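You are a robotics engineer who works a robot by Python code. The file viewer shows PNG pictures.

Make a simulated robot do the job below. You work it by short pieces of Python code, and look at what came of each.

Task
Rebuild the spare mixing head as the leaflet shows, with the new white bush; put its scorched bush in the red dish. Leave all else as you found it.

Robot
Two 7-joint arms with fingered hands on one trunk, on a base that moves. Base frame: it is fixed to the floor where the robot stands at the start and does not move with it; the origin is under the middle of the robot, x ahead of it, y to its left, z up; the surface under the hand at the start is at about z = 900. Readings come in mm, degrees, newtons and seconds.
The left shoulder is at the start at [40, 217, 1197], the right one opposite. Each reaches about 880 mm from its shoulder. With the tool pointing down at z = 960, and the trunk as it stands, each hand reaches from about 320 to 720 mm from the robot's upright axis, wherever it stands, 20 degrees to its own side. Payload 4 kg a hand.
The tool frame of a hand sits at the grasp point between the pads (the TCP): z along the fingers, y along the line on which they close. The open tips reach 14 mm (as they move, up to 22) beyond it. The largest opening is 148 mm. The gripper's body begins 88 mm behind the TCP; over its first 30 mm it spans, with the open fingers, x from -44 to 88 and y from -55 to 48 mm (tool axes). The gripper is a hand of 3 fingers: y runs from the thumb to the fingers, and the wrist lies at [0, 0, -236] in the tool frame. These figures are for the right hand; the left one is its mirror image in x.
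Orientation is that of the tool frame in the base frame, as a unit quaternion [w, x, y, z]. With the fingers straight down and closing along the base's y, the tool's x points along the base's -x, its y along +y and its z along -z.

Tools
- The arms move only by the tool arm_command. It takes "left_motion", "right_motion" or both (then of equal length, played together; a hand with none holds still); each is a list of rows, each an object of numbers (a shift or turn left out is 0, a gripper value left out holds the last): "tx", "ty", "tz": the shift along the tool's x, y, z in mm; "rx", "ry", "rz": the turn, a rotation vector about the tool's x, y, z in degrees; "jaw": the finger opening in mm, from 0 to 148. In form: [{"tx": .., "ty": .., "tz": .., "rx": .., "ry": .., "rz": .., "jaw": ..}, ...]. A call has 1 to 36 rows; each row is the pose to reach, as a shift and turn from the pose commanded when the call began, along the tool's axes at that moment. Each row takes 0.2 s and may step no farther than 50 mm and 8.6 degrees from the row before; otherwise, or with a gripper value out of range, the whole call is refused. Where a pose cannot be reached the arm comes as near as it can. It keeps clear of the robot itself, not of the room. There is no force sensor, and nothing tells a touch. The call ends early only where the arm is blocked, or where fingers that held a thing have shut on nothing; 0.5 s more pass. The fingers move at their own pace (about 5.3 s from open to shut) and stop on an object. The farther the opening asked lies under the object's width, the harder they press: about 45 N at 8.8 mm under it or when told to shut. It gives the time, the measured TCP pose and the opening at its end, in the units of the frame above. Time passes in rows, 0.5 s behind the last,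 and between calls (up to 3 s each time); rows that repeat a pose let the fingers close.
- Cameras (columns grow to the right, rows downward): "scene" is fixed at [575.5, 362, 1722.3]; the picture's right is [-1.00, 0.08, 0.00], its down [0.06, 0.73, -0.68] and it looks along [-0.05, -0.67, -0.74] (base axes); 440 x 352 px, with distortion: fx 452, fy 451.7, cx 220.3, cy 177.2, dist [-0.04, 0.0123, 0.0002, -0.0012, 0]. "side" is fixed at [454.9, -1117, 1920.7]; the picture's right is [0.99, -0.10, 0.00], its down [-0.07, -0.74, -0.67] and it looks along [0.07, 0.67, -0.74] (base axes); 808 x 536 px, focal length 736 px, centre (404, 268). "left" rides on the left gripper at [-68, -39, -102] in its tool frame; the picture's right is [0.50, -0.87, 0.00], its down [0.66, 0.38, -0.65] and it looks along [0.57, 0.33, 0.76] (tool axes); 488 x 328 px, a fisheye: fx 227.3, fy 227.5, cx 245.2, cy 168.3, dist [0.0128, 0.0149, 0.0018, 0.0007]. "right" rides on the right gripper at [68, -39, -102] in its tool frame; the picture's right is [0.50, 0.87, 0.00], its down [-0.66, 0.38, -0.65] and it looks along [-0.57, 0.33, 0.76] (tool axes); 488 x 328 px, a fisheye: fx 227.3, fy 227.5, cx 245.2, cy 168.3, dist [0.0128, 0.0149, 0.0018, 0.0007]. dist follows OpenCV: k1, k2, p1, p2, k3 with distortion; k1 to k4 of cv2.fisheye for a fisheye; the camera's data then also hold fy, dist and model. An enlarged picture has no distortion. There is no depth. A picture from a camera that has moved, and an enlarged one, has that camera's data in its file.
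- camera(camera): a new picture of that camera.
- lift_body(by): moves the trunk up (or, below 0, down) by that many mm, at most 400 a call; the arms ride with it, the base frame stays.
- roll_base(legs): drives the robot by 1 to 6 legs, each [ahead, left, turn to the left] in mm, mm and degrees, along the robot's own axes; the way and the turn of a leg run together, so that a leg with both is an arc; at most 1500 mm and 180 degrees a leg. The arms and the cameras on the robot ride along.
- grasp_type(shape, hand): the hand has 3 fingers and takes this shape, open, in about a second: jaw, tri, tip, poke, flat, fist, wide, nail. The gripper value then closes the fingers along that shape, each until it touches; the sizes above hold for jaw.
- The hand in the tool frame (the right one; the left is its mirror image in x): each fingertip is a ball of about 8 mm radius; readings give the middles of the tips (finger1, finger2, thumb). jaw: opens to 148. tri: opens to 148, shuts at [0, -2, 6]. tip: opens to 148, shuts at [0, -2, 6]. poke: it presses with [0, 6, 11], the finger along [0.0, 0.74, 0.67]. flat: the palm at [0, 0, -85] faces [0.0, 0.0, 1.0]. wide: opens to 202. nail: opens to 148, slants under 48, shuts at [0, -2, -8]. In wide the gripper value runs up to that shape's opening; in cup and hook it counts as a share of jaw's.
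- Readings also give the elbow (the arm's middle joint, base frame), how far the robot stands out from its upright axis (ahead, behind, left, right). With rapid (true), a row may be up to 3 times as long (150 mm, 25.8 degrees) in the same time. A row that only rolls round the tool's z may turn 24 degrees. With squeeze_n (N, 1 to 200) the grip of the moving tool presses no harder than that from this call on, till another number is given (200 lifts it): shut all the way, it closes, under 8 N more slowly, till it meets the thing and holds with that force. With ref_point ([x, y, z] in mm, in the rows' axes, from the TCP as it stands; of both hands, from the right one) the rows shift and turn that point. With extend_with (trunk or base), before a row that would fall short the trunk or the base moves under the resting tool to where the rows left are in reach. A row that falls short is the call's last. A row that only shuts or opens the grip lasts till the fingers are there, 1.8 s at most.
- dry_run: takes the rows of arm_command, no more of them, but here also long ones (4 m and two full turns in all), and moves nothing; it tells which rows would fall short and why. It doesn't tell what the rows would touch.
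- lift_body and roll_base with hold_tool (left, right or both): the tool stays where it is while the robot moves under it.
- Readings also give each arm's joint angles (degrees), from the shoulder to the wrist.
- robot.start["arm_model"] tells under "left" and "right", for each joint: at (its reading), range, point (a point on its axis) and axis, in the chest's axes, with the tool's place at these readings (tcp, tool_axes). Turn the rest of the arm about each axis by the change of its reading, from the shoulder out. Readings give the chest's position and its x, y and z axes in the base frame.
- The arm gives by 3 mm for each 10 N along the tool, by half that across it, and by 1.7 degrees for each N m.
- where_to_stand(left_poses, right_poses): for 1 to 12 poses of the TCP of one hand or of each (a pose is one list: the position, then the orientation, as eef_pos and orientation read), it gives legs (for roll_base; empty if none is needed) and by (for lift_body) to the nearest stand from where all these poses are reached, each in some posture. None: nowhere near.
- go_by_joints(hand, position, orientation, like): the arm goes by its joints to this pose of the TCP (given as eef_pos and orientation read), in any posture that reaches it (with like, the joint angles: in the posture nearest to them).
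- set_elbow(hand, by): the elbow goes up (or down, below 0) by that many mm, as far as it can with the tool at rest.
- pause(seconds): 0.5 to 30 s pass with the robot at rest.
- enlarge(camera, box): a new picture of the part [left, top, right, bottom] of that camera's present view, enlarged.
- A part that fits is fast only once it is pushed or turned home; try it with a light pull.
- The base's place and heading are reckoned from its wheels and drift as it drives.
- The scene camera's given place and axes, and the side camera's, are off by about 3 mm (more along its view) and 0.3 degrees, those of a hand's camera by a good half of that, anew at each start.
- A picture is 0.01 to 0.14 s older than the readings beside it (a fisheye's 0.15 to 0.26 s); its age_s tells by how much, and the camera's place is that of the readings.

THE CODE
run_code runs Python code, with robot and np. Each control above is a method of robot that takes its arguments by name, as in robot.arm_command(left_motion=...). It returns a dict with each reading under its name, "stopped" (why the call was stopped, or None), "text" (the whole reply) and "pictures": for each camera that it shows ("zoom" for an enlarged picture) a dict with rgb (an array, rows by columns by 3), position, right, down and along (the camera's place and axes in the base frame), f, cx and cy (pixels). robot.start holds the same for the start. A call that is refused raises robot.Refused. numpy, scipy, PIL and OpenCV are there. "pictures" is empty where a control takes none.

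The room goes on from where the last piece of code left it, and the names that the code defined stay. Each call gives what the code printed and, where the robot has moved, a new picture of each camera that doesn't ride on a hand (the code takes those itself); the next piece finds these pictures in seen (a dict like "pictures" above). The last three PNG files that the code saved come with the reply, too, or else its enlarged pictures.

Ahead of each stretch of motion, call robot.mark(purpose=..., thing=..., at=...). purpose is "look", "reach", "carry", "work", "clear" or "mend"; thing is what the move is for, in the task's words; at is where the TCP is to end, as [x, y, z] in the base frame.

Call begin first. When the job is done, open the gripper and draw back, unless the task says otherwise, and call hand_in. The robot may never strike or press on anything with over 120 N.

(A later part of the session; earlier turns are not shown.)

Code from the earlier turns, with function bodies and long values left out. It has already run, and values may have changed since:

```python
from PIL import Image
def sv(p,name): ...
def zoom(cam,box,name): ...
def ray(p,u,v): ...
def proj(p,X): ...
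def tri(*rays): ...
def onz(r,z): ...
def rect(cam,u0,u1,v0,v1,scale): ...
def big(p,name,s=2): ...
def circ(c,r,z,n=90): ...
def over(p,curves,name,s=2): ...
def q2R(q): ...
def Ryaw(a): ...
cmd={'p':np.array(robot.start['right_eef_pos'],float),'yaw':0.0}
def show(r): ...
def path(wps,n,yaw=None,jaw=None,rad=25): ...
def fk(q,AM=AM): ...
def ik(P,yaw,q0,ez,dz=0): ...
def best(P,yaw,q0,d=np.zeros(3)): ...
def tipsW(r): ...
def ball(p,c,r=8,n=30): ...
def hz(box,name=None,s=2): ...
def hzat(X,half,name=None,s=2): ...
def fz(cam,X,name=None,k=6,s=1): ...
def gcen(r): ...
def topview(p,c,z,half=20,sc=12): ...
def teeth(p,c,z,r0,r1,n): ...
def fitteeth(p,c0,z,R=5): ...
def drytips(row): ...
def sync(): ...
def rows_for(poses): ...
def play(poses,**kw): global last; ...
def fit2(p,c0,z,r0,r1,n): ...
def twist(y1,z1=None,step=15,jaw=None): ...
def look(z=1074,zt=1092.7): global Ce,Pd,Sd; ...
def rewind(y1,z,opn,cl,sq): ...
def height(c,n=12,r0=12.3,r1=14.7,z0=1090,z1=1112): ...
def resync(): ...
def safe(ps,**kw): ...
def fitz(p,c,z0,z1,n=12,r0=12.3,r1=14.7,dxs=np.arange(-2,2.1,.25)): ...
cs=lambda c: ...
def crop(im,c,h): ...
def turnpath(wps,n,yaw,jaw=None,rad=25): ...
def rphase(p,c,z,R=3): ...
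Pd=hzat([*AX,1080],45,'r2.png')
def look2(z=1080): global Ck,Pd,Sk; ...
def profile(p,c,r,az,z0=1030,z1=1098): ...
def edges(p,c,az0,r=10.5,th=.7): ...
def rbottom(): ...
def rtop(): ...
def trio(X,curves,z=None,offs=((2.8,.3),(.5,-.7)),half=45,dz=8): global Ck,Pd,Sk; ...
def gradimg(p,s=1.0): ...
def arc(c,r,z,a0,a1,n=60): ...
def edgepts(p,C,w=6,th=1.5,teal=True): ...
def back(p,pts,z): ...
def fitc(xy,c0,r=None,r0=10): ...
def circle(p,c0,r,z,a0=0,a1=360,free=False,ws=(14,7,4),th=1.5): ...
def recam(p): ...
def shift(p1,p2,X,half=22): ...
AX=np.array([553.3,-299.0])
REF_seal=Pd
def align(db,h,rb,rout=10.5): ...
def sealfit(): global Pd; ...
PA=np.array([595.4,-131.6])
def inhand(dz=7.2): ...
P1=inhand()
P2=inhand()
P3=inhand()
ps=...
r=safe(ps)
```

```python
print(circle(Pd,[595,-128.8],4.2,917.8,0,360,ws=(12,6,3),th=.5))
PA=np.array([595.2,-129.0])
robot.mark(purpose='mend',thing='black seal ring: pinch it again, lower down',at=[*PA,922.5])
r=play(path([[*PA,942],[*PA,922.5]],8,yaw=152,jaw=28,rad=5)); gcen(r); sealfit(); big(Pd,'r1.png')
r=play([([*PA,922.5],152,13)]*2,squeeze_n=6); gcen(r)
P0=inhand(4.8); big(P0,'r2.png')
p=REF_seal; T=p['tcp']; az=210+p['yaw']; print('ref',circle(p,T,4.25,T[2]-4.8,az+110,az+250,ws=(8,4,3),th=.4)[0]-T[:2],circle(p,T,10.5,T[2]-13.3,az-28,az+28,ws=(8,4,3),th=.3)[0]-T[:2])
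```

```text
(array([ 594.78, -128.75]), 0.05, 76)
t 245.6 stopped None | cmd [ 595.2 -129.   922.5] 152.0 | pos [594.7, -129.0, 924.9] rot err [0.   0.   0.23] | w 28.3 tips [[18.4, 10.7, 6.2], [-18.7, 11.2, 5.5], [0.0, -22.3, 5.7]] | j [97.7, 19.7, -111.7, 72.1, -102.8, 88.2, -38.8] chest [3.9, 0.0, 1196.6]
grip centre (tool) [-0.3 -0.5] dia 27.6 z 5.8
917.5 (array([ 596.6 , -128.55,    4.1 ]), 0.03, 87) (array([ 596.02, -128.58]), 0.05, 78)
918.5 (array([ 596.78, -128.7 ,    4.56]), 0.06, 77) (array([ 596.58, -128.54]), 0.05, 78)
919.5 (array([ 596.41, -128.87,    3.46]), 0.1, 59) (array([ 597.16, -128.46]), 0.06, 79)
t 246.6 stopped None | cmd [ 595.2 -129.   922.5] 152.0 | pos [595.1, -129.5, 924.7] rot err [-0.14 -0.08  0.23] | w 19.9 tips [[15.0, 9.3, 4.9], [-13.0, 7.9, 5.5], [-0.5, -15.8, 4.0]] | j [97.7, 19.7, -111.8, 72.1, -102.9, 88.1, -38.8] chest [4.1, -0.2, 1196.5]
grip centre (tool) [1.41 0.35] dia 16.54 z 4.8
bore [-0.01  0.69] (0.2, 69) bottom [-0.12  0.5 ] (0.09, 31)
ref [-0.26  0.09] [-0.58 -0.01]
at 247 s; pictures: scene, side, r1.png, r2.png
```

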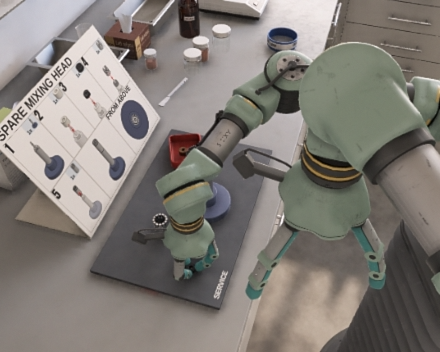

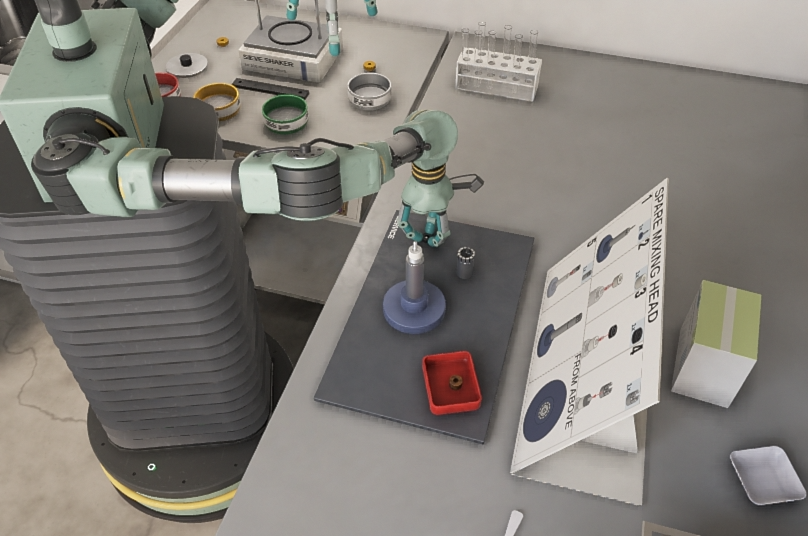

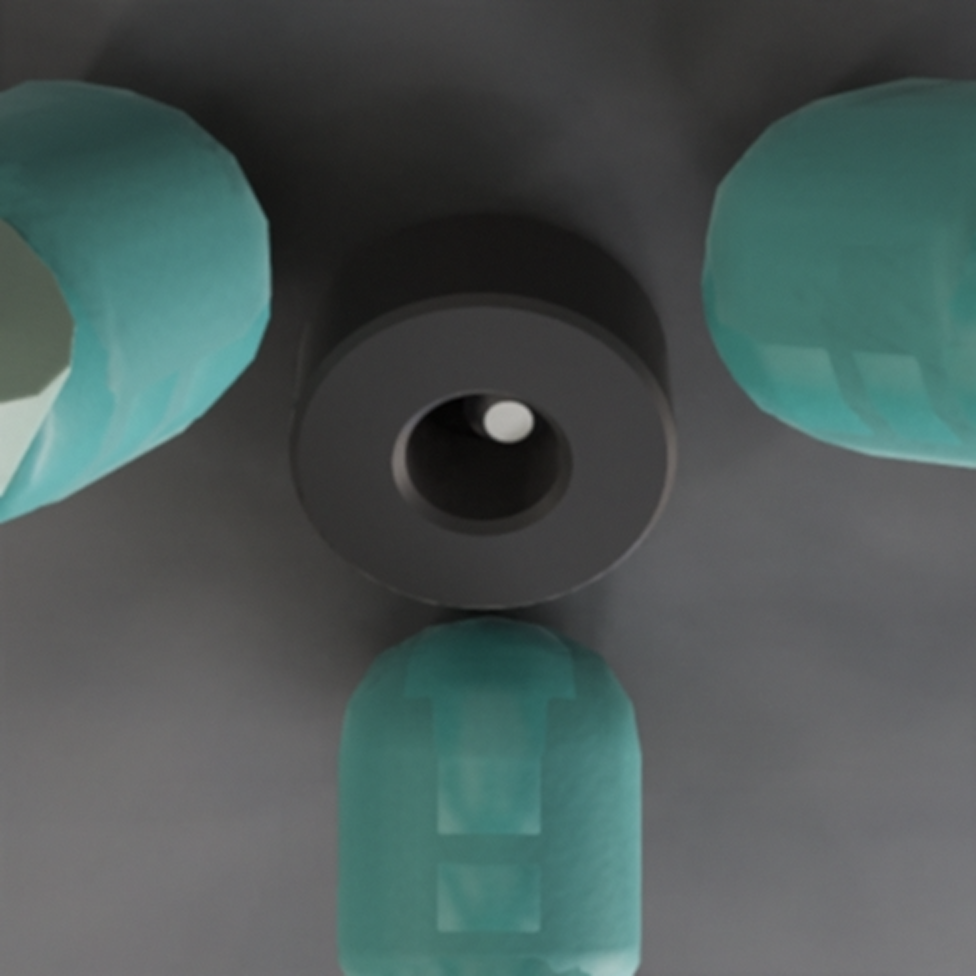

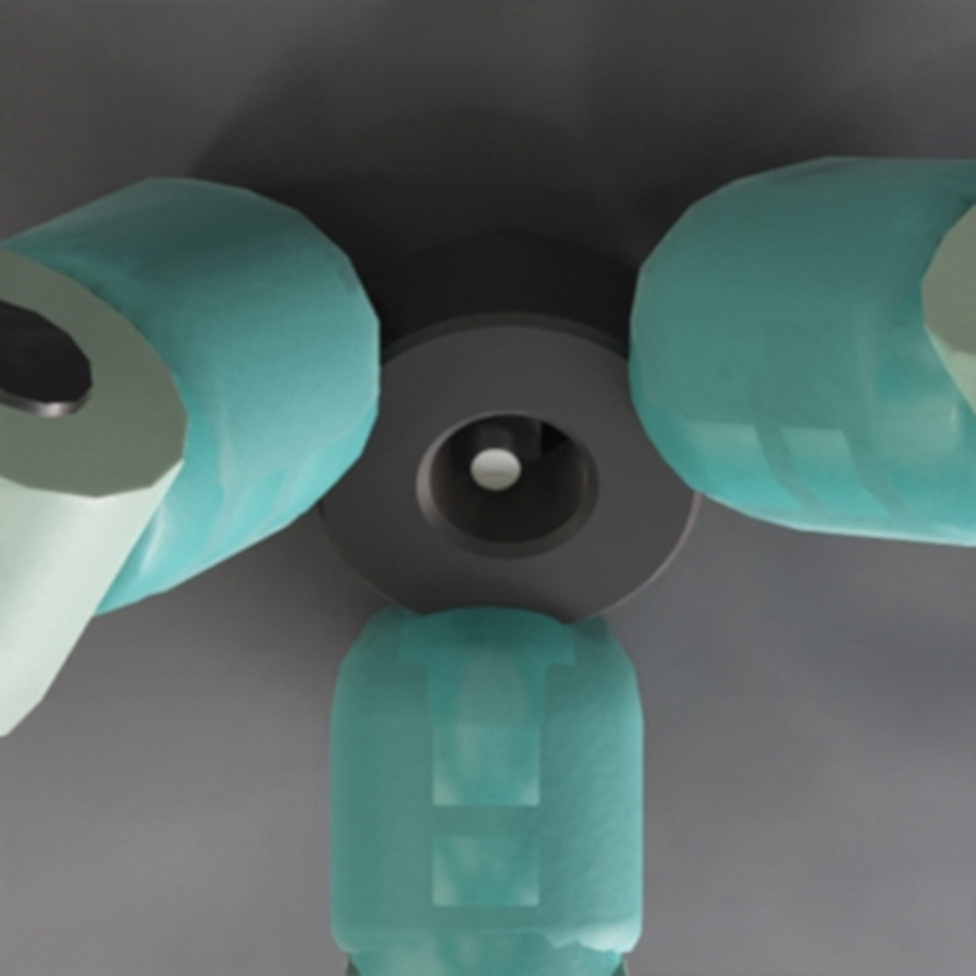

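```python
robot.mark(purpose='mend',thing='black seal ring: take it with the nail pinch',at=[*PA,925])
r=play([([*PA,924.8],152,30),([*PA,925.5],152,30),([*PA,926],152,30)]+[([*PA,z],152,40) for z in (931,945,965,985,997,1000)])
r=robot.grasp_type(shape='nail',hand='right'); last=r; show(r)
Sx=fz('side',[*PA,920],'s1.png'); print('seal',circle(Sx,PA+[2.8,-1],10.5,910,263-70,263+70,ws=(6,3,2),th=.5))
```

```text
t 248.9 stopped None | cmd [ 595.2 -129.  1000. ] 152.0 | pos [594.3, -129.4, 999.8] rot err [0.06 0.22 0.23] | w 41.0 tips [[24.3, 13.7, 5.7], [-23.8, 13.8, 6.2], [0.4, -27.7, 5.4]] | j [105.3, 19.8, -111.3, 72.0, -99.9, 95.4, -43.2] chest [5.7, -0.2, 1195.0]
t 249.8 stopped None | cmd [ 595.2 -129.  1000. ] 152.0 | pos [594.3, -129.2, 999.9] rot err [0.06 0.22 0.23] | w 140.7 tips [[69.7, 40.7, 7.8], [-69.9, 40.5, 6.8], [-0.1, -80.9, 6.2]] | j [105.3, 19.8, -111.3, 72.0, -99.9, 95.4, -43.2] chest [5.6, -0.2, 1195.0]
seal (array([ 599.23, -129.74]), 0.05, 90)
at 250 s; pictures: scene, side, s1.png
```

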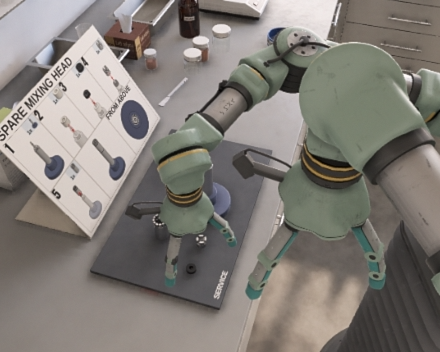

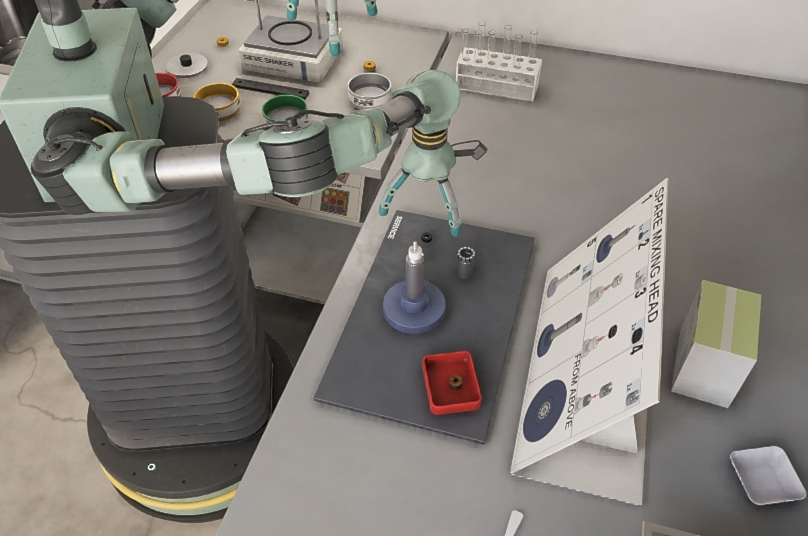

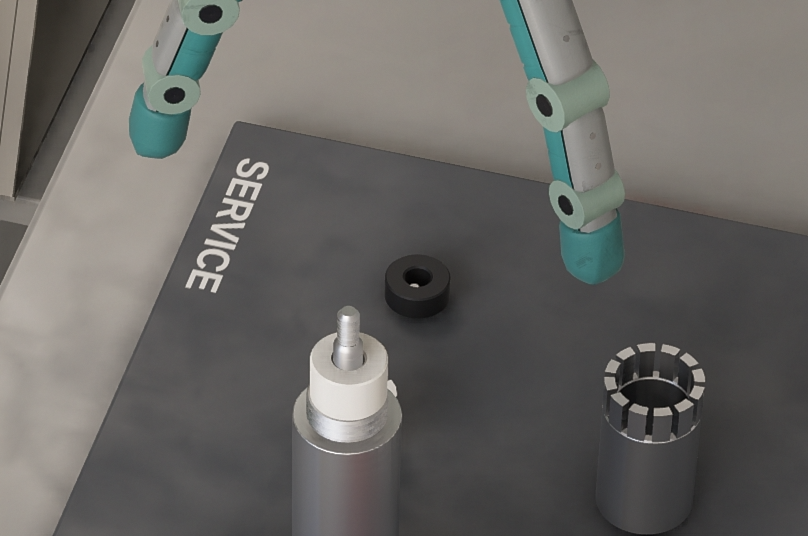

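```python
PA=np.array([596.3,-129.4])
r=play(path([[*PA,940]],21,jaw=32),squeeze_n=20); gcen(r)
trio([*PA,925],[circ(PA,10.5,919)],dz=0,half=55)
az=210+cmd['yaw']; print(circle(Pd,PA,4.2,917.8,0,360,ws=(12,6,3),th=.5))
```

```text
t 256.3 stopped None | cmd [ 596.3 -129.4  940. ] 152.0 | pos [595.6, -129.2, 941.2] rot err [0.06 0.22 0.23] | w 31.6 tips [[21.0, 12.0, -8.3], [-21.5, 11.8, -8.2], [0.8, -23.9, -8.8]] | j [99.3, 19.7, -111.7, 72.1, -102.1, 89.7, -39.8] chest [5.7, -0.2, 1195.0]
grip centre (tool) [-0.2   0.29] dia 32.43 z -8.43
(array([ 596.75, -129.67]), 0.03, 81)
at 256 s; pictures: scene, side, r2.png, t1.png
```

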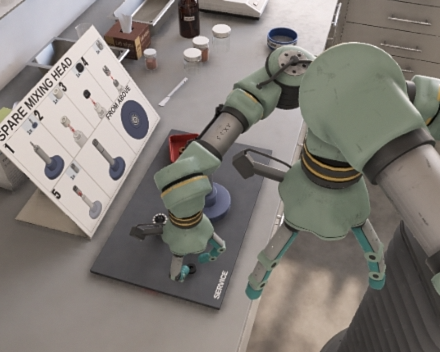

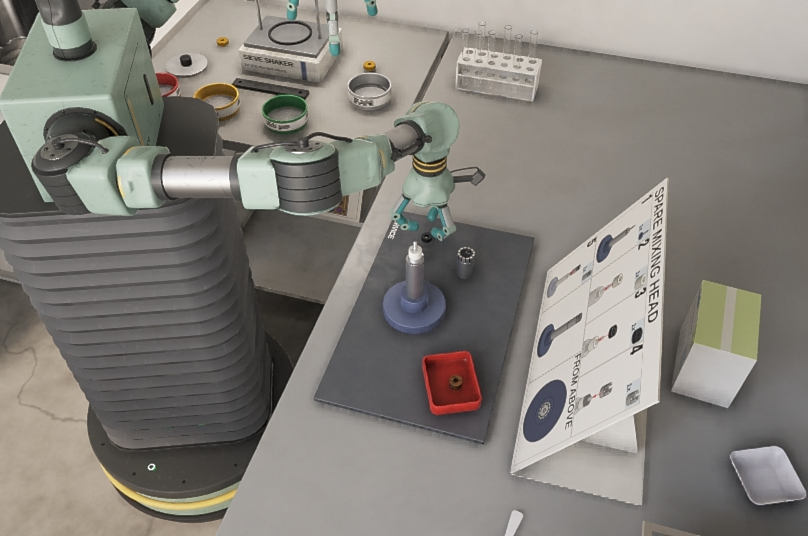

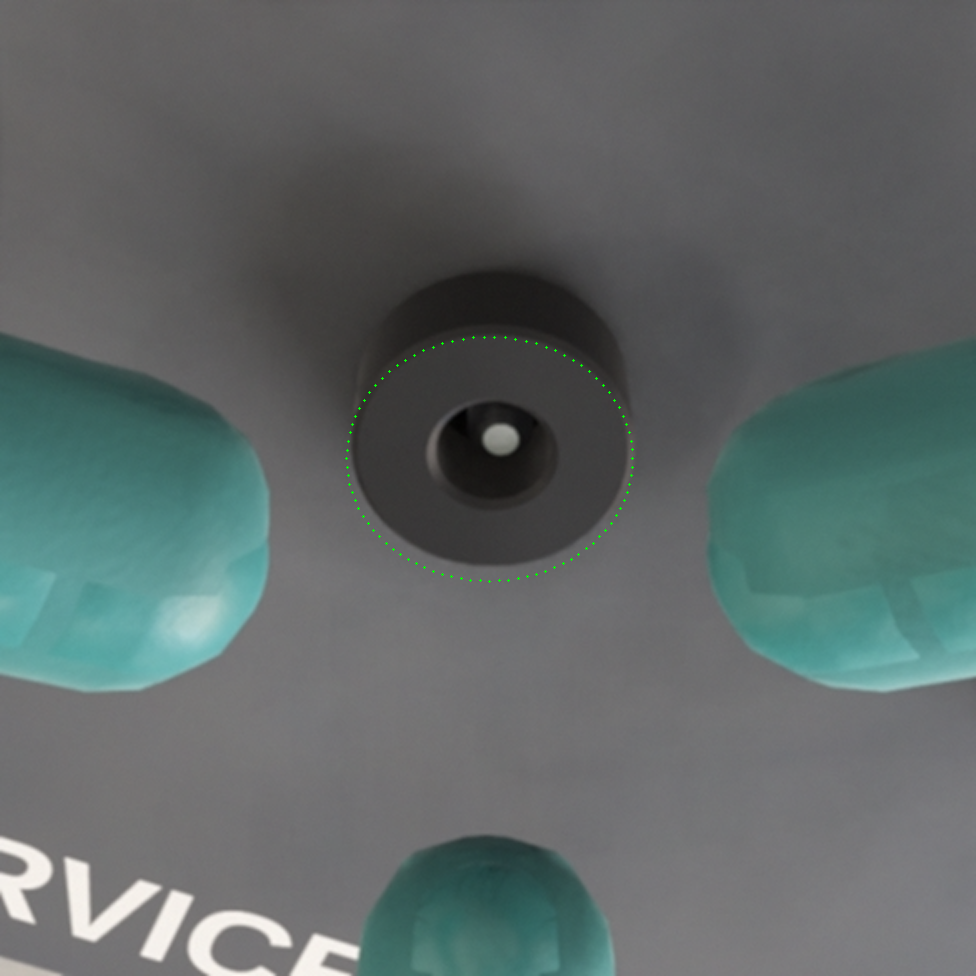

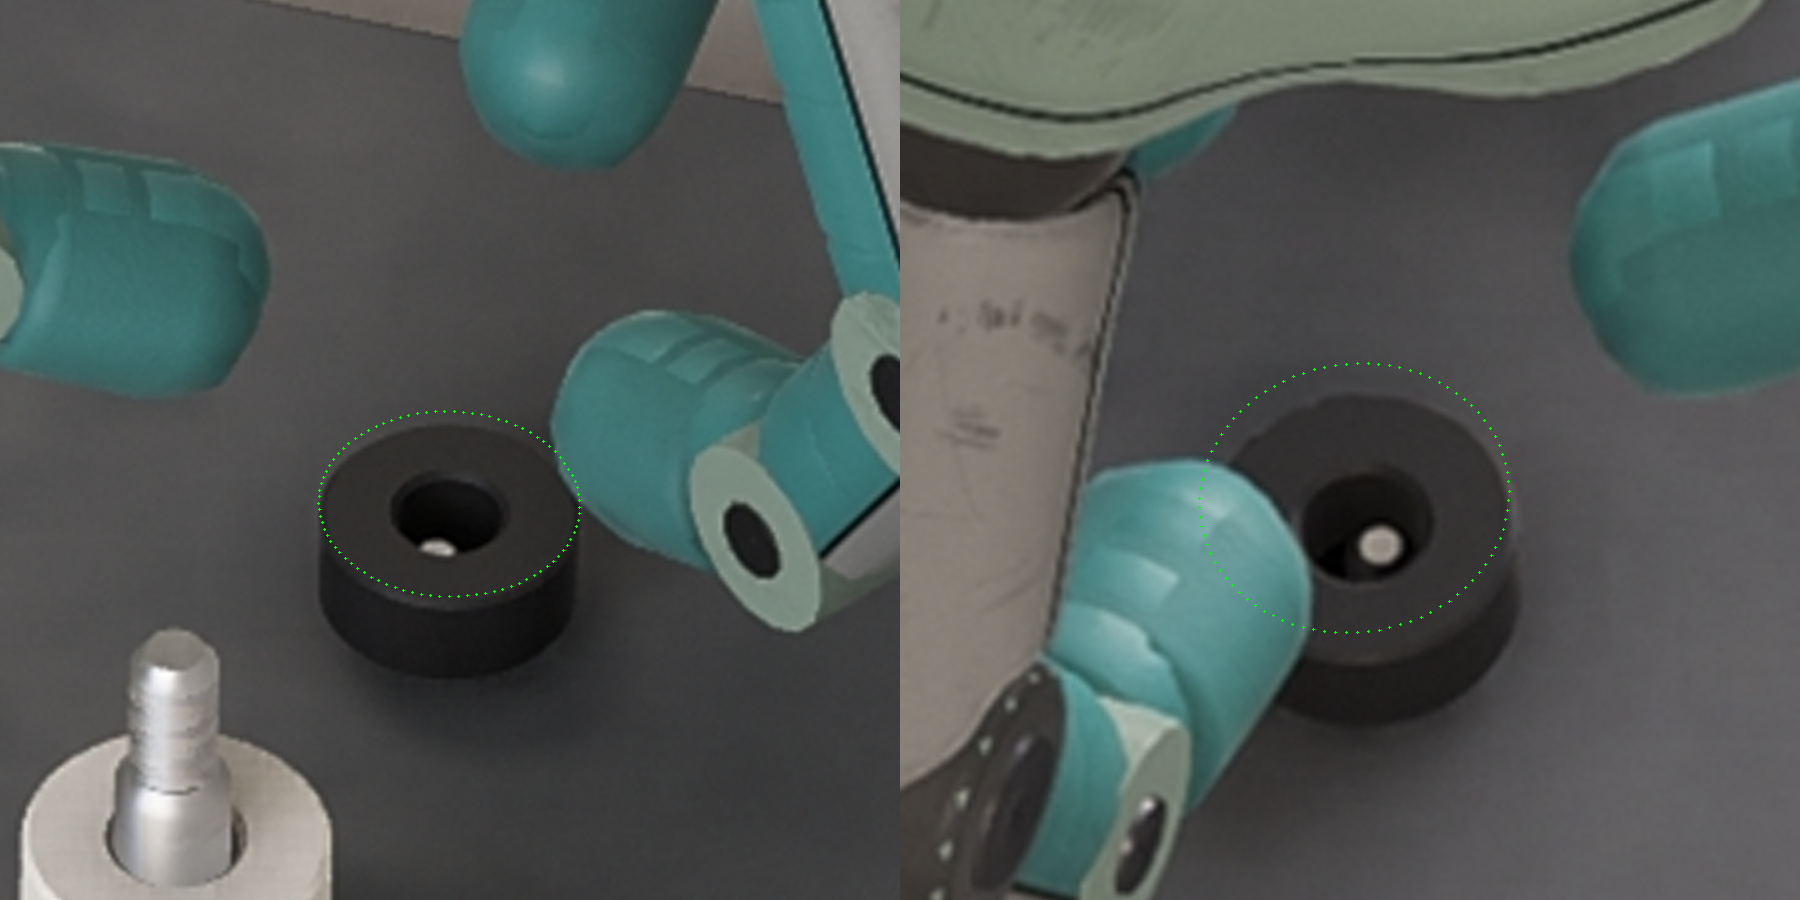

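```python
PA=np.array([596.5,-129.6])
r=play(path([[*PA,909.3]],7)); gcen(r)
Pa=hzat([*PA,917],48,'r1.png')
r=play([([*PA,909.3],152,0)],squeeze_n=5); gcen(r)
trio([*PA,917],[circ(PA,10.5,919)],dz=0,half=48)
```

```text
t 258.0 stopped None | cmd [ 596.5 -129.6  909.3] 152.0 | pos [597.1, -128.5, 910.4] rot err [0.06 0.22 0.23] | w 32.0 tips [[21.0, 12.0, -8.3], [-21.5, 11.8, -8.2], [0.8, -23.9, -8.8]] | j [96.1, 19.3, -111.9, 71.1, -103.1, 87.0, -38.8] chest [5.6, -0.2, 1195.0]
grip centre (tool) [-0.2   0.29] dia 32.43 z -8.43
t 259.2 stopped None | cmd [ 596.5 -129.6  909.3] 152.0 | pos [596.3, -128.5, 909.9] rot err [0.06 0.22 0.23] | w 18.1 tips [[13.5, 8.2, -9.1], [-13.9, 7.9, -9.1], [0.6, -16.9, -9.1]] | j [96.1, 19.4, -111.9, 71.1, -103.1, 87.0, -38.7] chest [5.6, -0.2, 1195.0]
grip centre (tool) [-0.1  -0.67] dia 16.48 z -9.1
at 259 s; pictures: scene, side, r1.png, r2.png, t1.png
```

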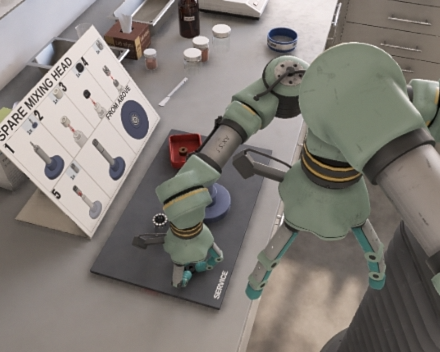

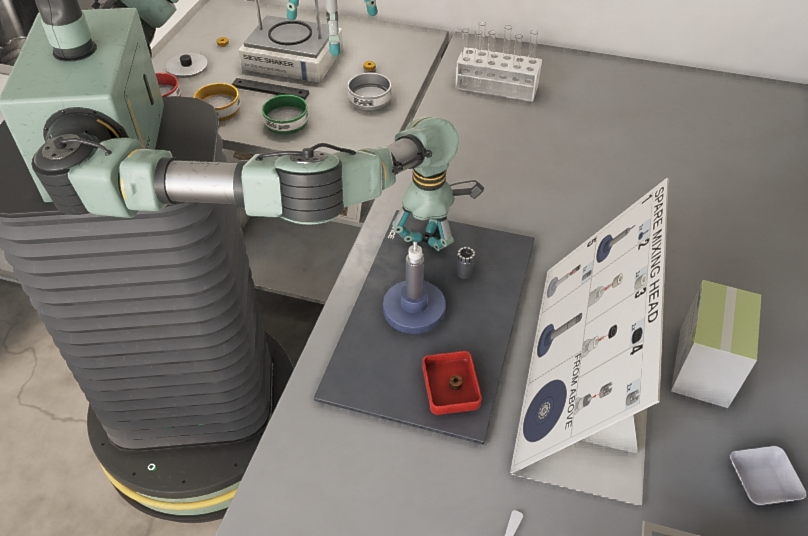

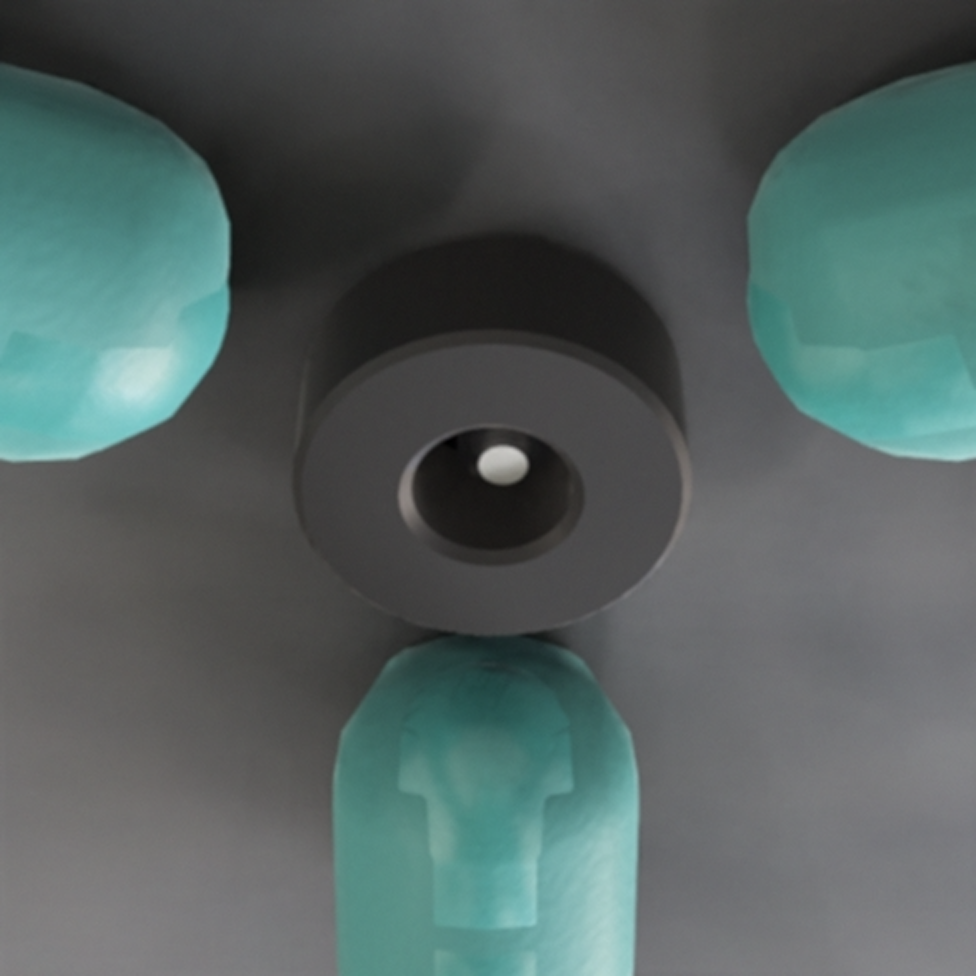

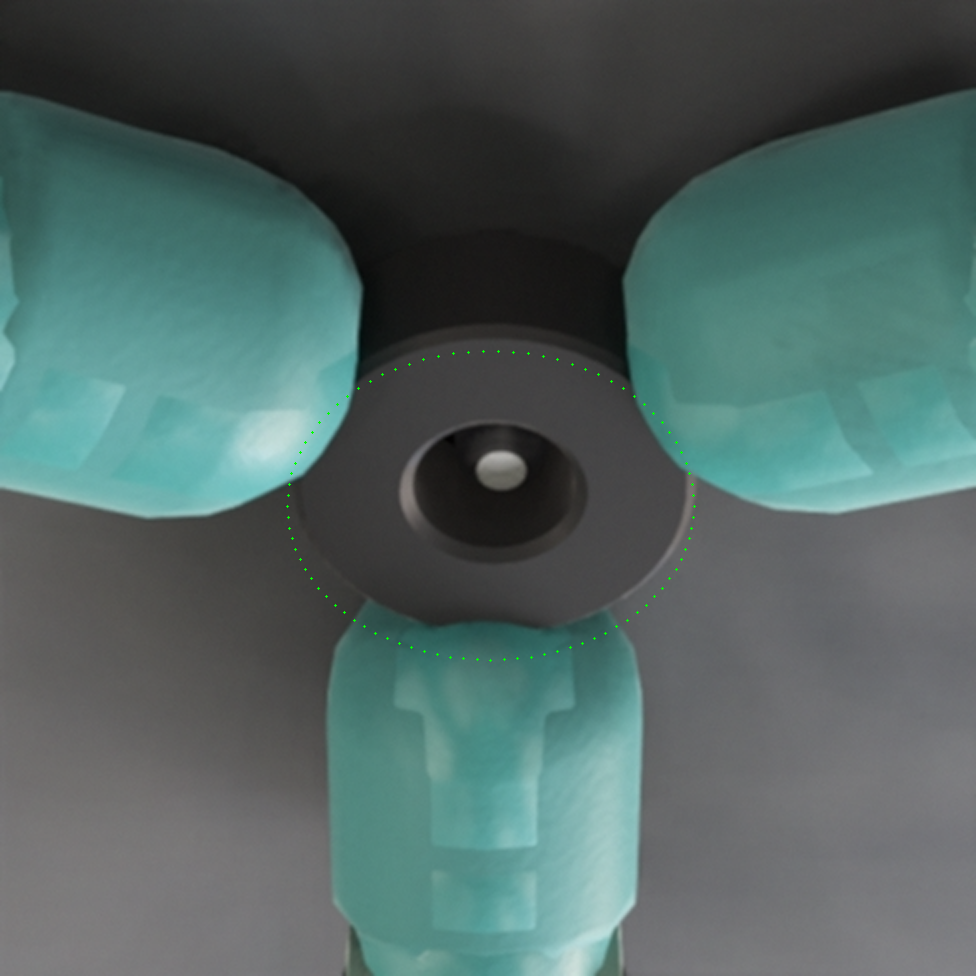

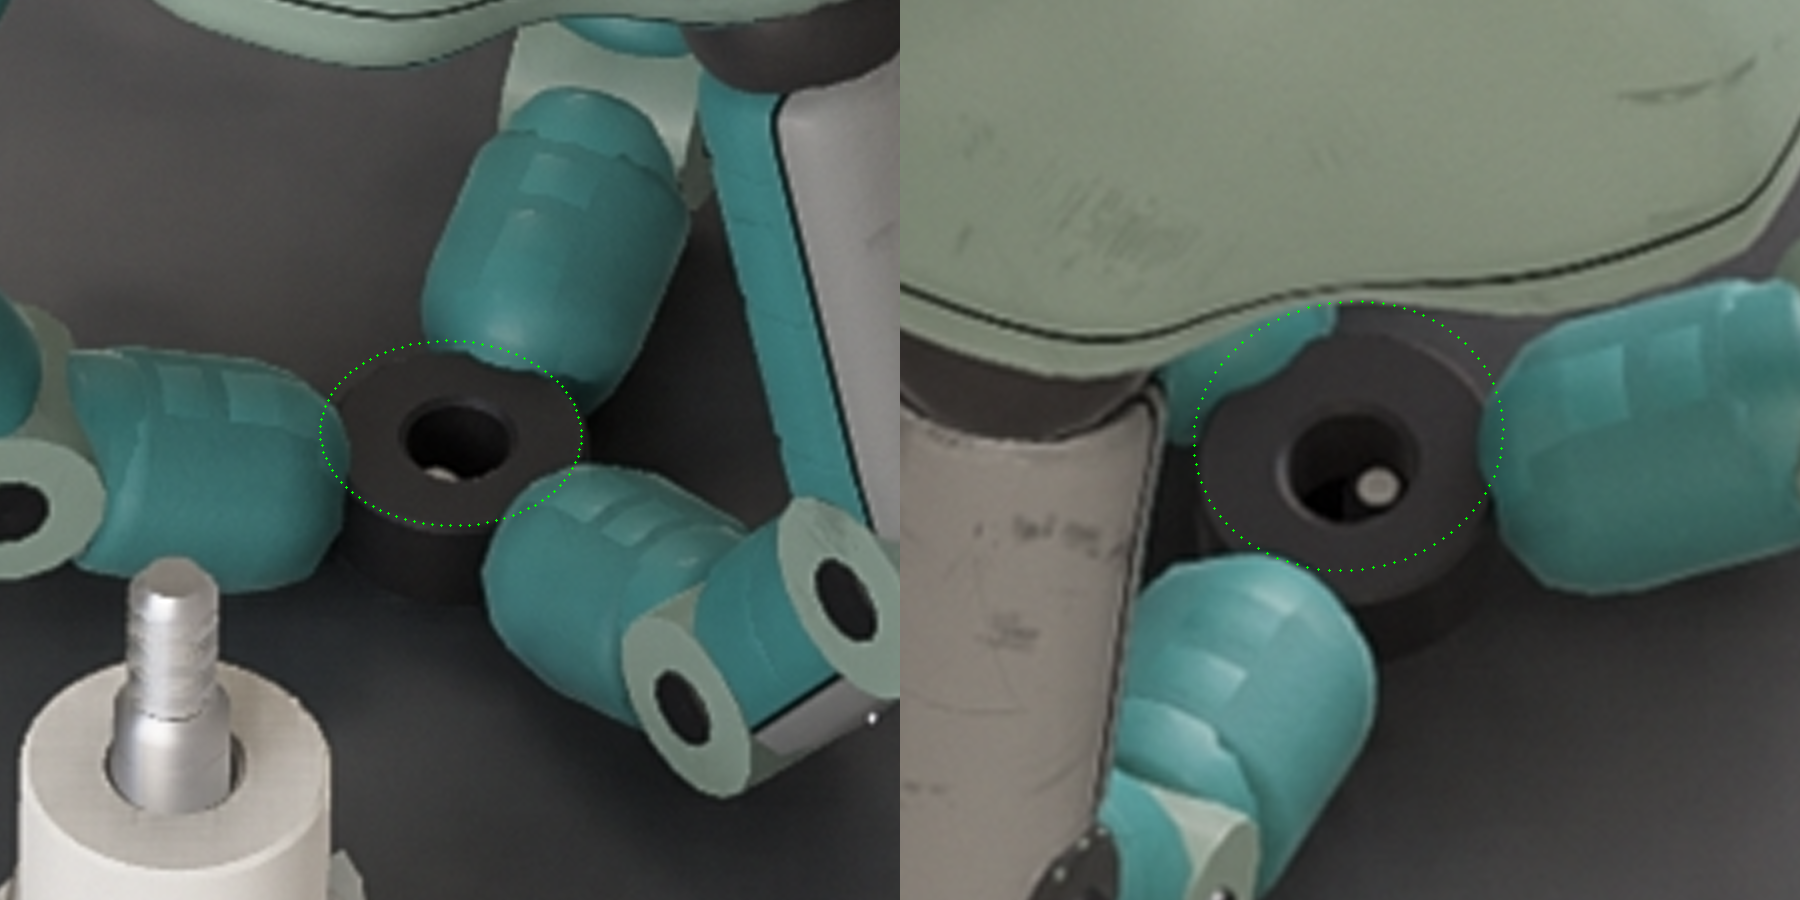

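```python
def inhand2(dz=-7.8):
    T=cmd['p']; p=hzat(T+[0,0,8],48); az=210+cmd['yaw']; c0=T[:2]+0.8*np.array([np.cos(np.radians(az)),np.sin(np.radians(az))])
    a=circle(p,c0,4.2,T[2]-dz,az+110,az+250,ws=(8,4,3),th=.4); b=circle(p,c0,10.5,T[2]-dz-8.5,az-28,az+28,ws=(8,4,3),th=.3)
    print('bore',a[0]-T[:2],a[1:],'bottom',b[0]-T[:2],b[1:]); return p
P0=inhand2()
robot.mark(purpose='carry',thing='black seal ring: slide it onto the shaft (step 3)',at=[*AX,1063])
r=play([([*PA,z],152,None) for z in (913,920,928,932)]); gcen(r)
P1=inhand2(); big(P1,'r2.png')
```

```text
bore [ 0.26 -0.17] (0.02, 90) bottom [ 0.15 -0.05] (0.11, 88)
t 260.4 stopped None | cmd [ 596.5 -129.6  932. ] 152.0 | pos [596.8, -129.0, 931.5] rot err [0.06 0.22 0.23] | w 17.5 tips [[14.5, 7.9, -7.9], [-13.7, 7.9, -8.1], [0.6, -16.9, -9.1]] | j [98.4, 19.7, -111.7, 71.8, -102.3, 88.9, -39.7] chest [5.6, -0.1, 1195.0]
grip centre (tool) [ 0.4  -0.49] dia 16.82 z -8.37
bore [0.28 0.25] (0.02, 90) bottom [0.08 0.26] (0.02, 90)
at 260 s; pictures: scene, side, r2.png
```

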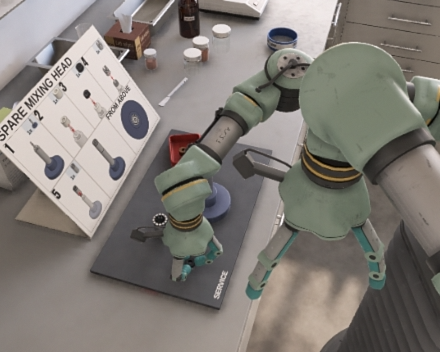

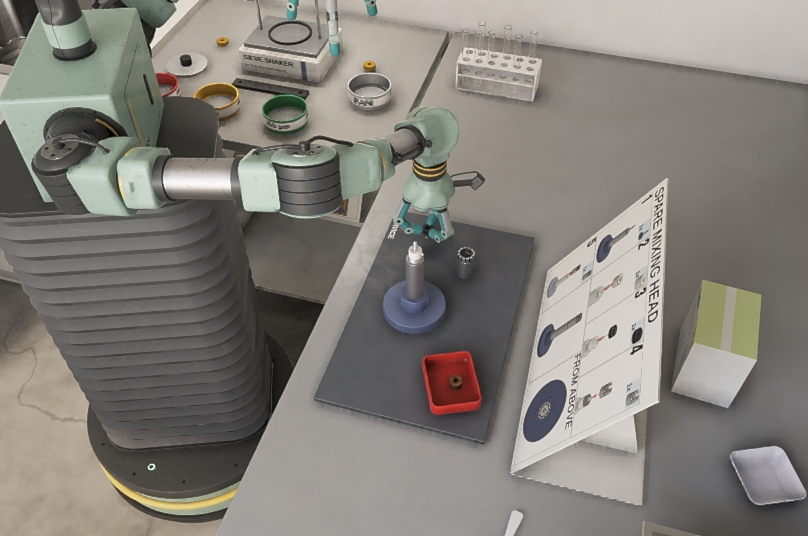

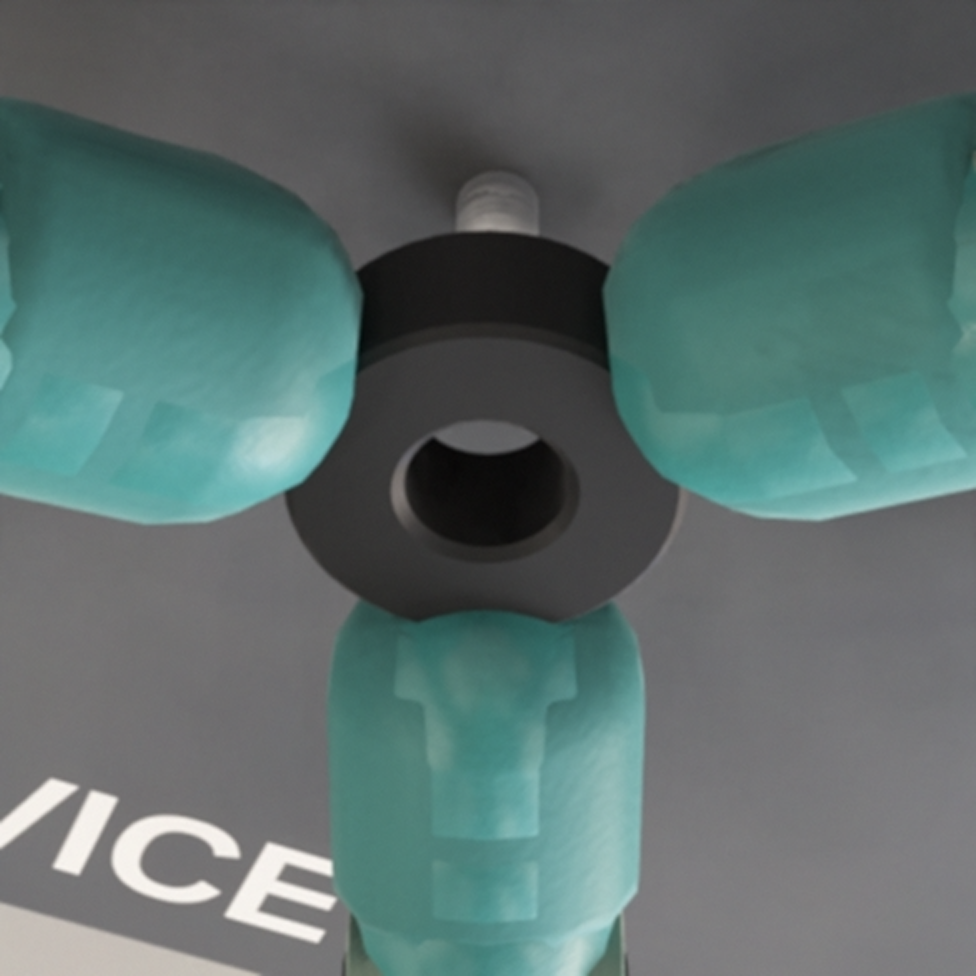

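```python
ps=path([[*PA,1020],[566,-240,1104],[*AX,1104],[*AX,1092]],25,yaw=166,rad=50)+[([*AX,z],166,None) for z in (1089,1086.5)]
r=safe(ps); gcen(r)
o=align(0.7,8.5,4.2)
```

```text
t 267.1 stopped None | cmd [ 553.3 -299.  1086.5] 166.0 | pos [552.9, -299.1, 1086.4] rot err [ 0.37  0.19 -0.14] | w 16.8 tips [[14.5, 7.9, -7.9], [-14.1, 7.6, -9.0], [0.2, -17.4, -7.4]] | j [119.8, 40.5, -117.8, 81.2, -99.6, 104.4, -74.2] chest [6.1, -1.3, 1195.6]
grip centre (tool) [ 0.29 -0.76] dia 17.28 z -8.1
hand shoulder (array([ 553.49, -298.91]), 0.05, 32)
hand bottom (array([ 553.3 , -298.55]), 0.03, 90)
hand bore (array([ 553.83, -298.45]), 0.03, 90)
side shoulder (array([ 556.13, -299.38]), 0.12, 83)
side bottom (array([ 556.96, -297.45]), 0.05, 77)
side bore (array([ 556.93, -298.03]), 0.06, 83)
at 267 s; pictures: scene, side, r2.png, t1.png
```

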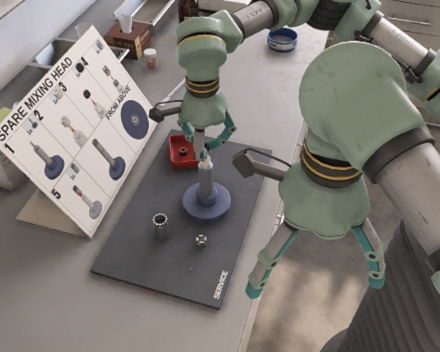

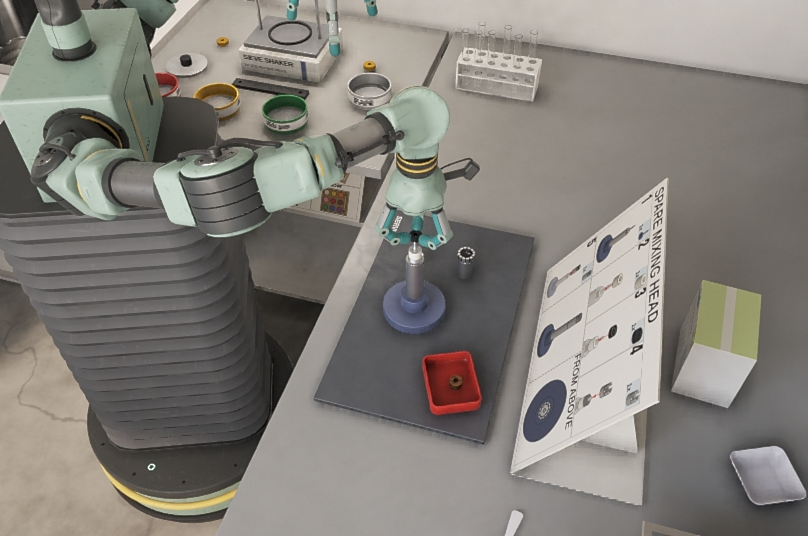

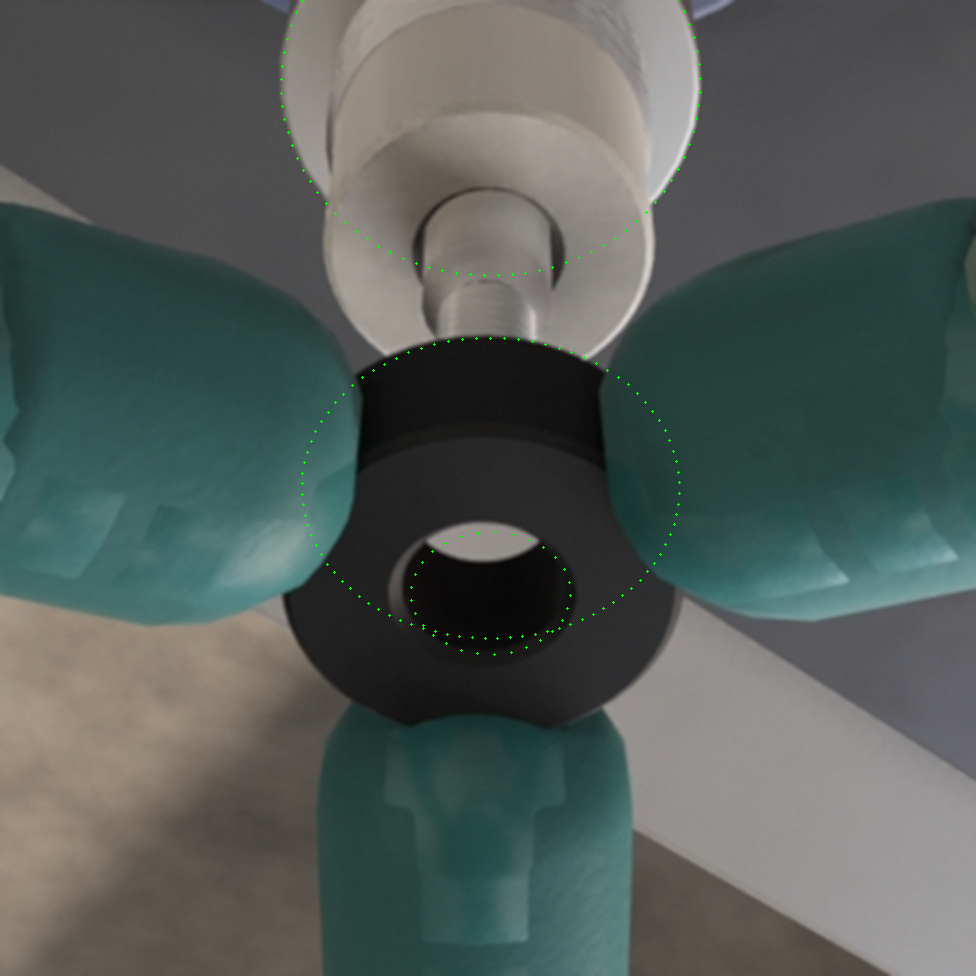

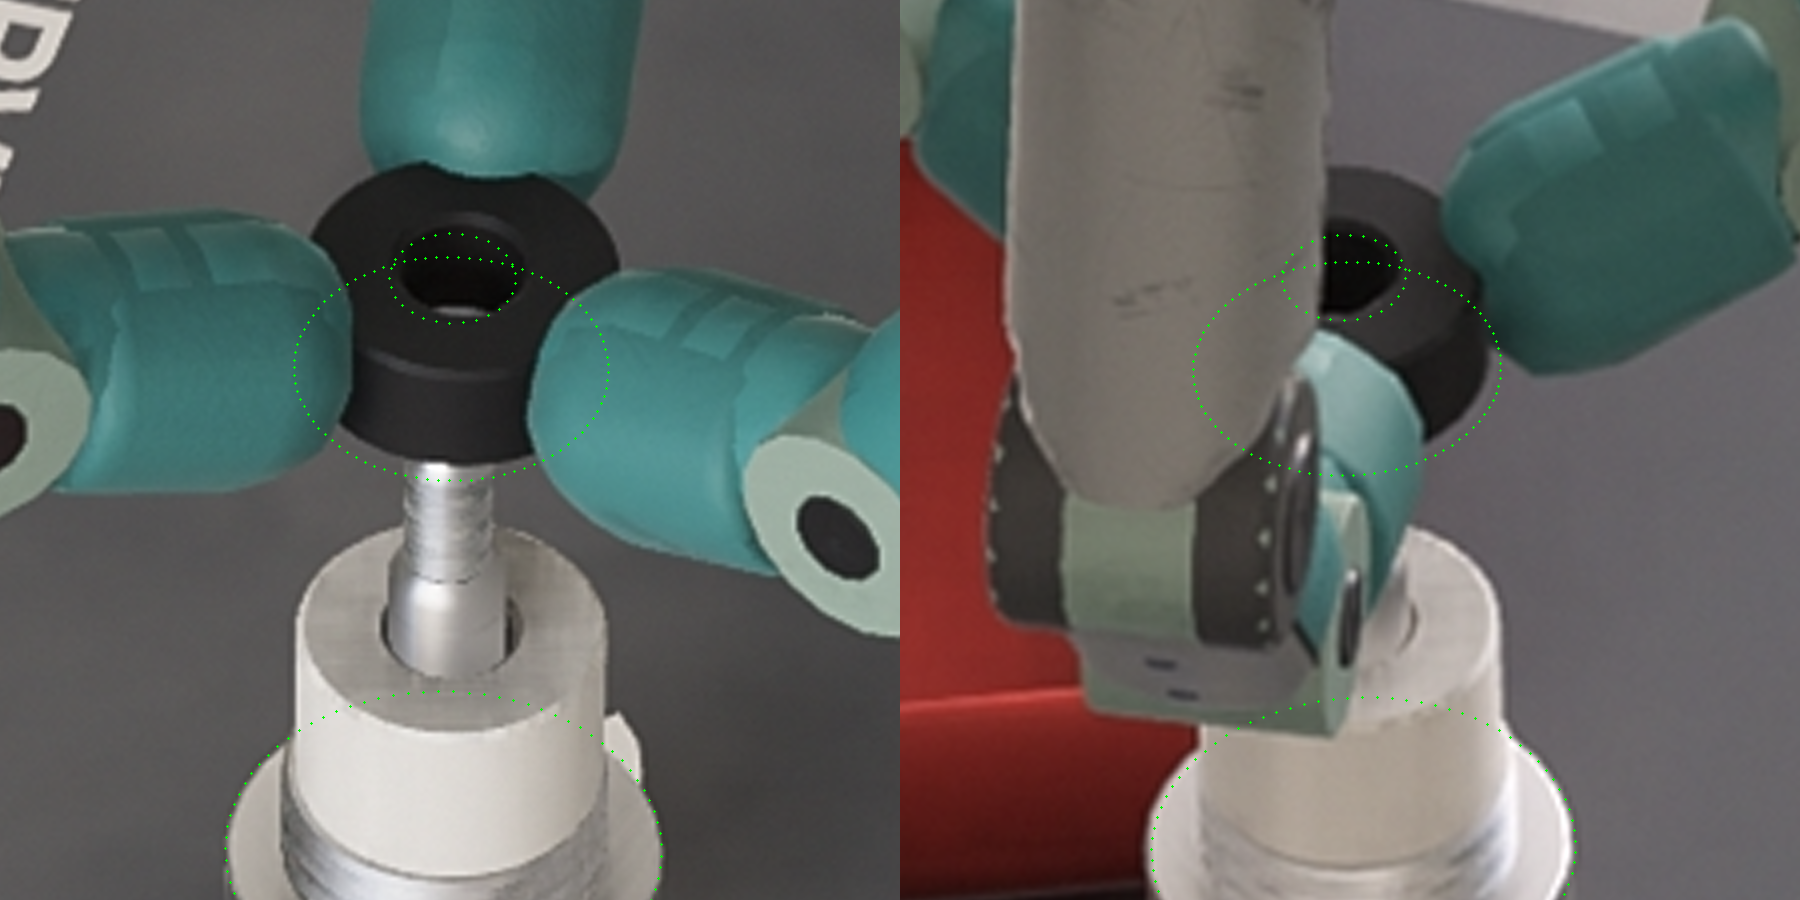

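```python
AX=np.array(AX,float)
A2=AX+[-.6,-.3]
robot.mark(purpose="carry",thing="black seal ring",at=[*A2,1071.0])
print({k:v for k,v in last.items() if k not in('pictures','text')})
r=play([([*A2,1085],166,None),([*A2,1082],166,None),([*A2,1079],166,None),([*A2,1076],166,None),([*A2,1073],166,None),([*A2,1071],166,None)])
look2(1068)
```

```text
{'stopped': None, 't': 267.1, 'left_eef_pos': [448.4, 71.6, 1261.1], 'left_orientation': [-0.002, 0.0, 1.0, 0.001], 'left_grip_width': 148.0, 'left_shape': 'jaw', 'left_fingertips': [[-70.9, 41.2, 5.9], [71.5, 40.8, 6.3], [-0.2, -82.4, 5.8]], 'left_joint angles': [128.2, 19.3, -91.7, 83.5, -102.8, 131.3, -69.7], 'left_elbow': [318.1, 309.1, 1413.1], 'right_eef_pos': [552.9, -299.1, 1086.4], 'right_orientation': [-0.003, 0.992, -0.123, -0.002], 'right_grip_width': 16.8, 'right_shape': 'nail', 'right_fingertips': [[14.5, 7.9, -7.9], [-14.1, 7.6, -9.0], [0.2, -17.4, -7.4]], 'right_joint angles': [119.8, 40.5, -117.8, 81.2, -99.6, 104.4, -74.2], 'right_elbow': [303.5, -431.1, 1333.3], "right joints allow a turn about the tool's z of": [250.0, -90.0], 'trunk travel left (down, up)': [-367.0, 139.0], 'robot x, y, heading': [-3.0, 3.9, -0.1], 'stands out': [657.0, 276.0, 373.0, 514.0], 'chest position': [6.1, -1.3, 1195.6], 'chest axes': [[1.0, 0.0, -0.0047], [0.0, 1.0, 0.0009], [0.0047, -0.0009, 1.0]]}
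t 268.8 stopped None | cmd [ 552.7 -299.3 1071. ] 166.0 | pos [552.5, -298.1, 1071.3] rot err [ 0.37  0.19 -0.14] | w 17.1 tips [[14.6, 7.1, -8.8], [-14.1, 7.6, -9.0], [0.2, -17.4, -7.4]] | j [118.2, 41.1, -117.5, 82.5, -100.1, 102.5, -72.5] chest [6.1, -1.4, 1195.6]
at 269 s; pictures: scene, side, r2.png, t1.png
```

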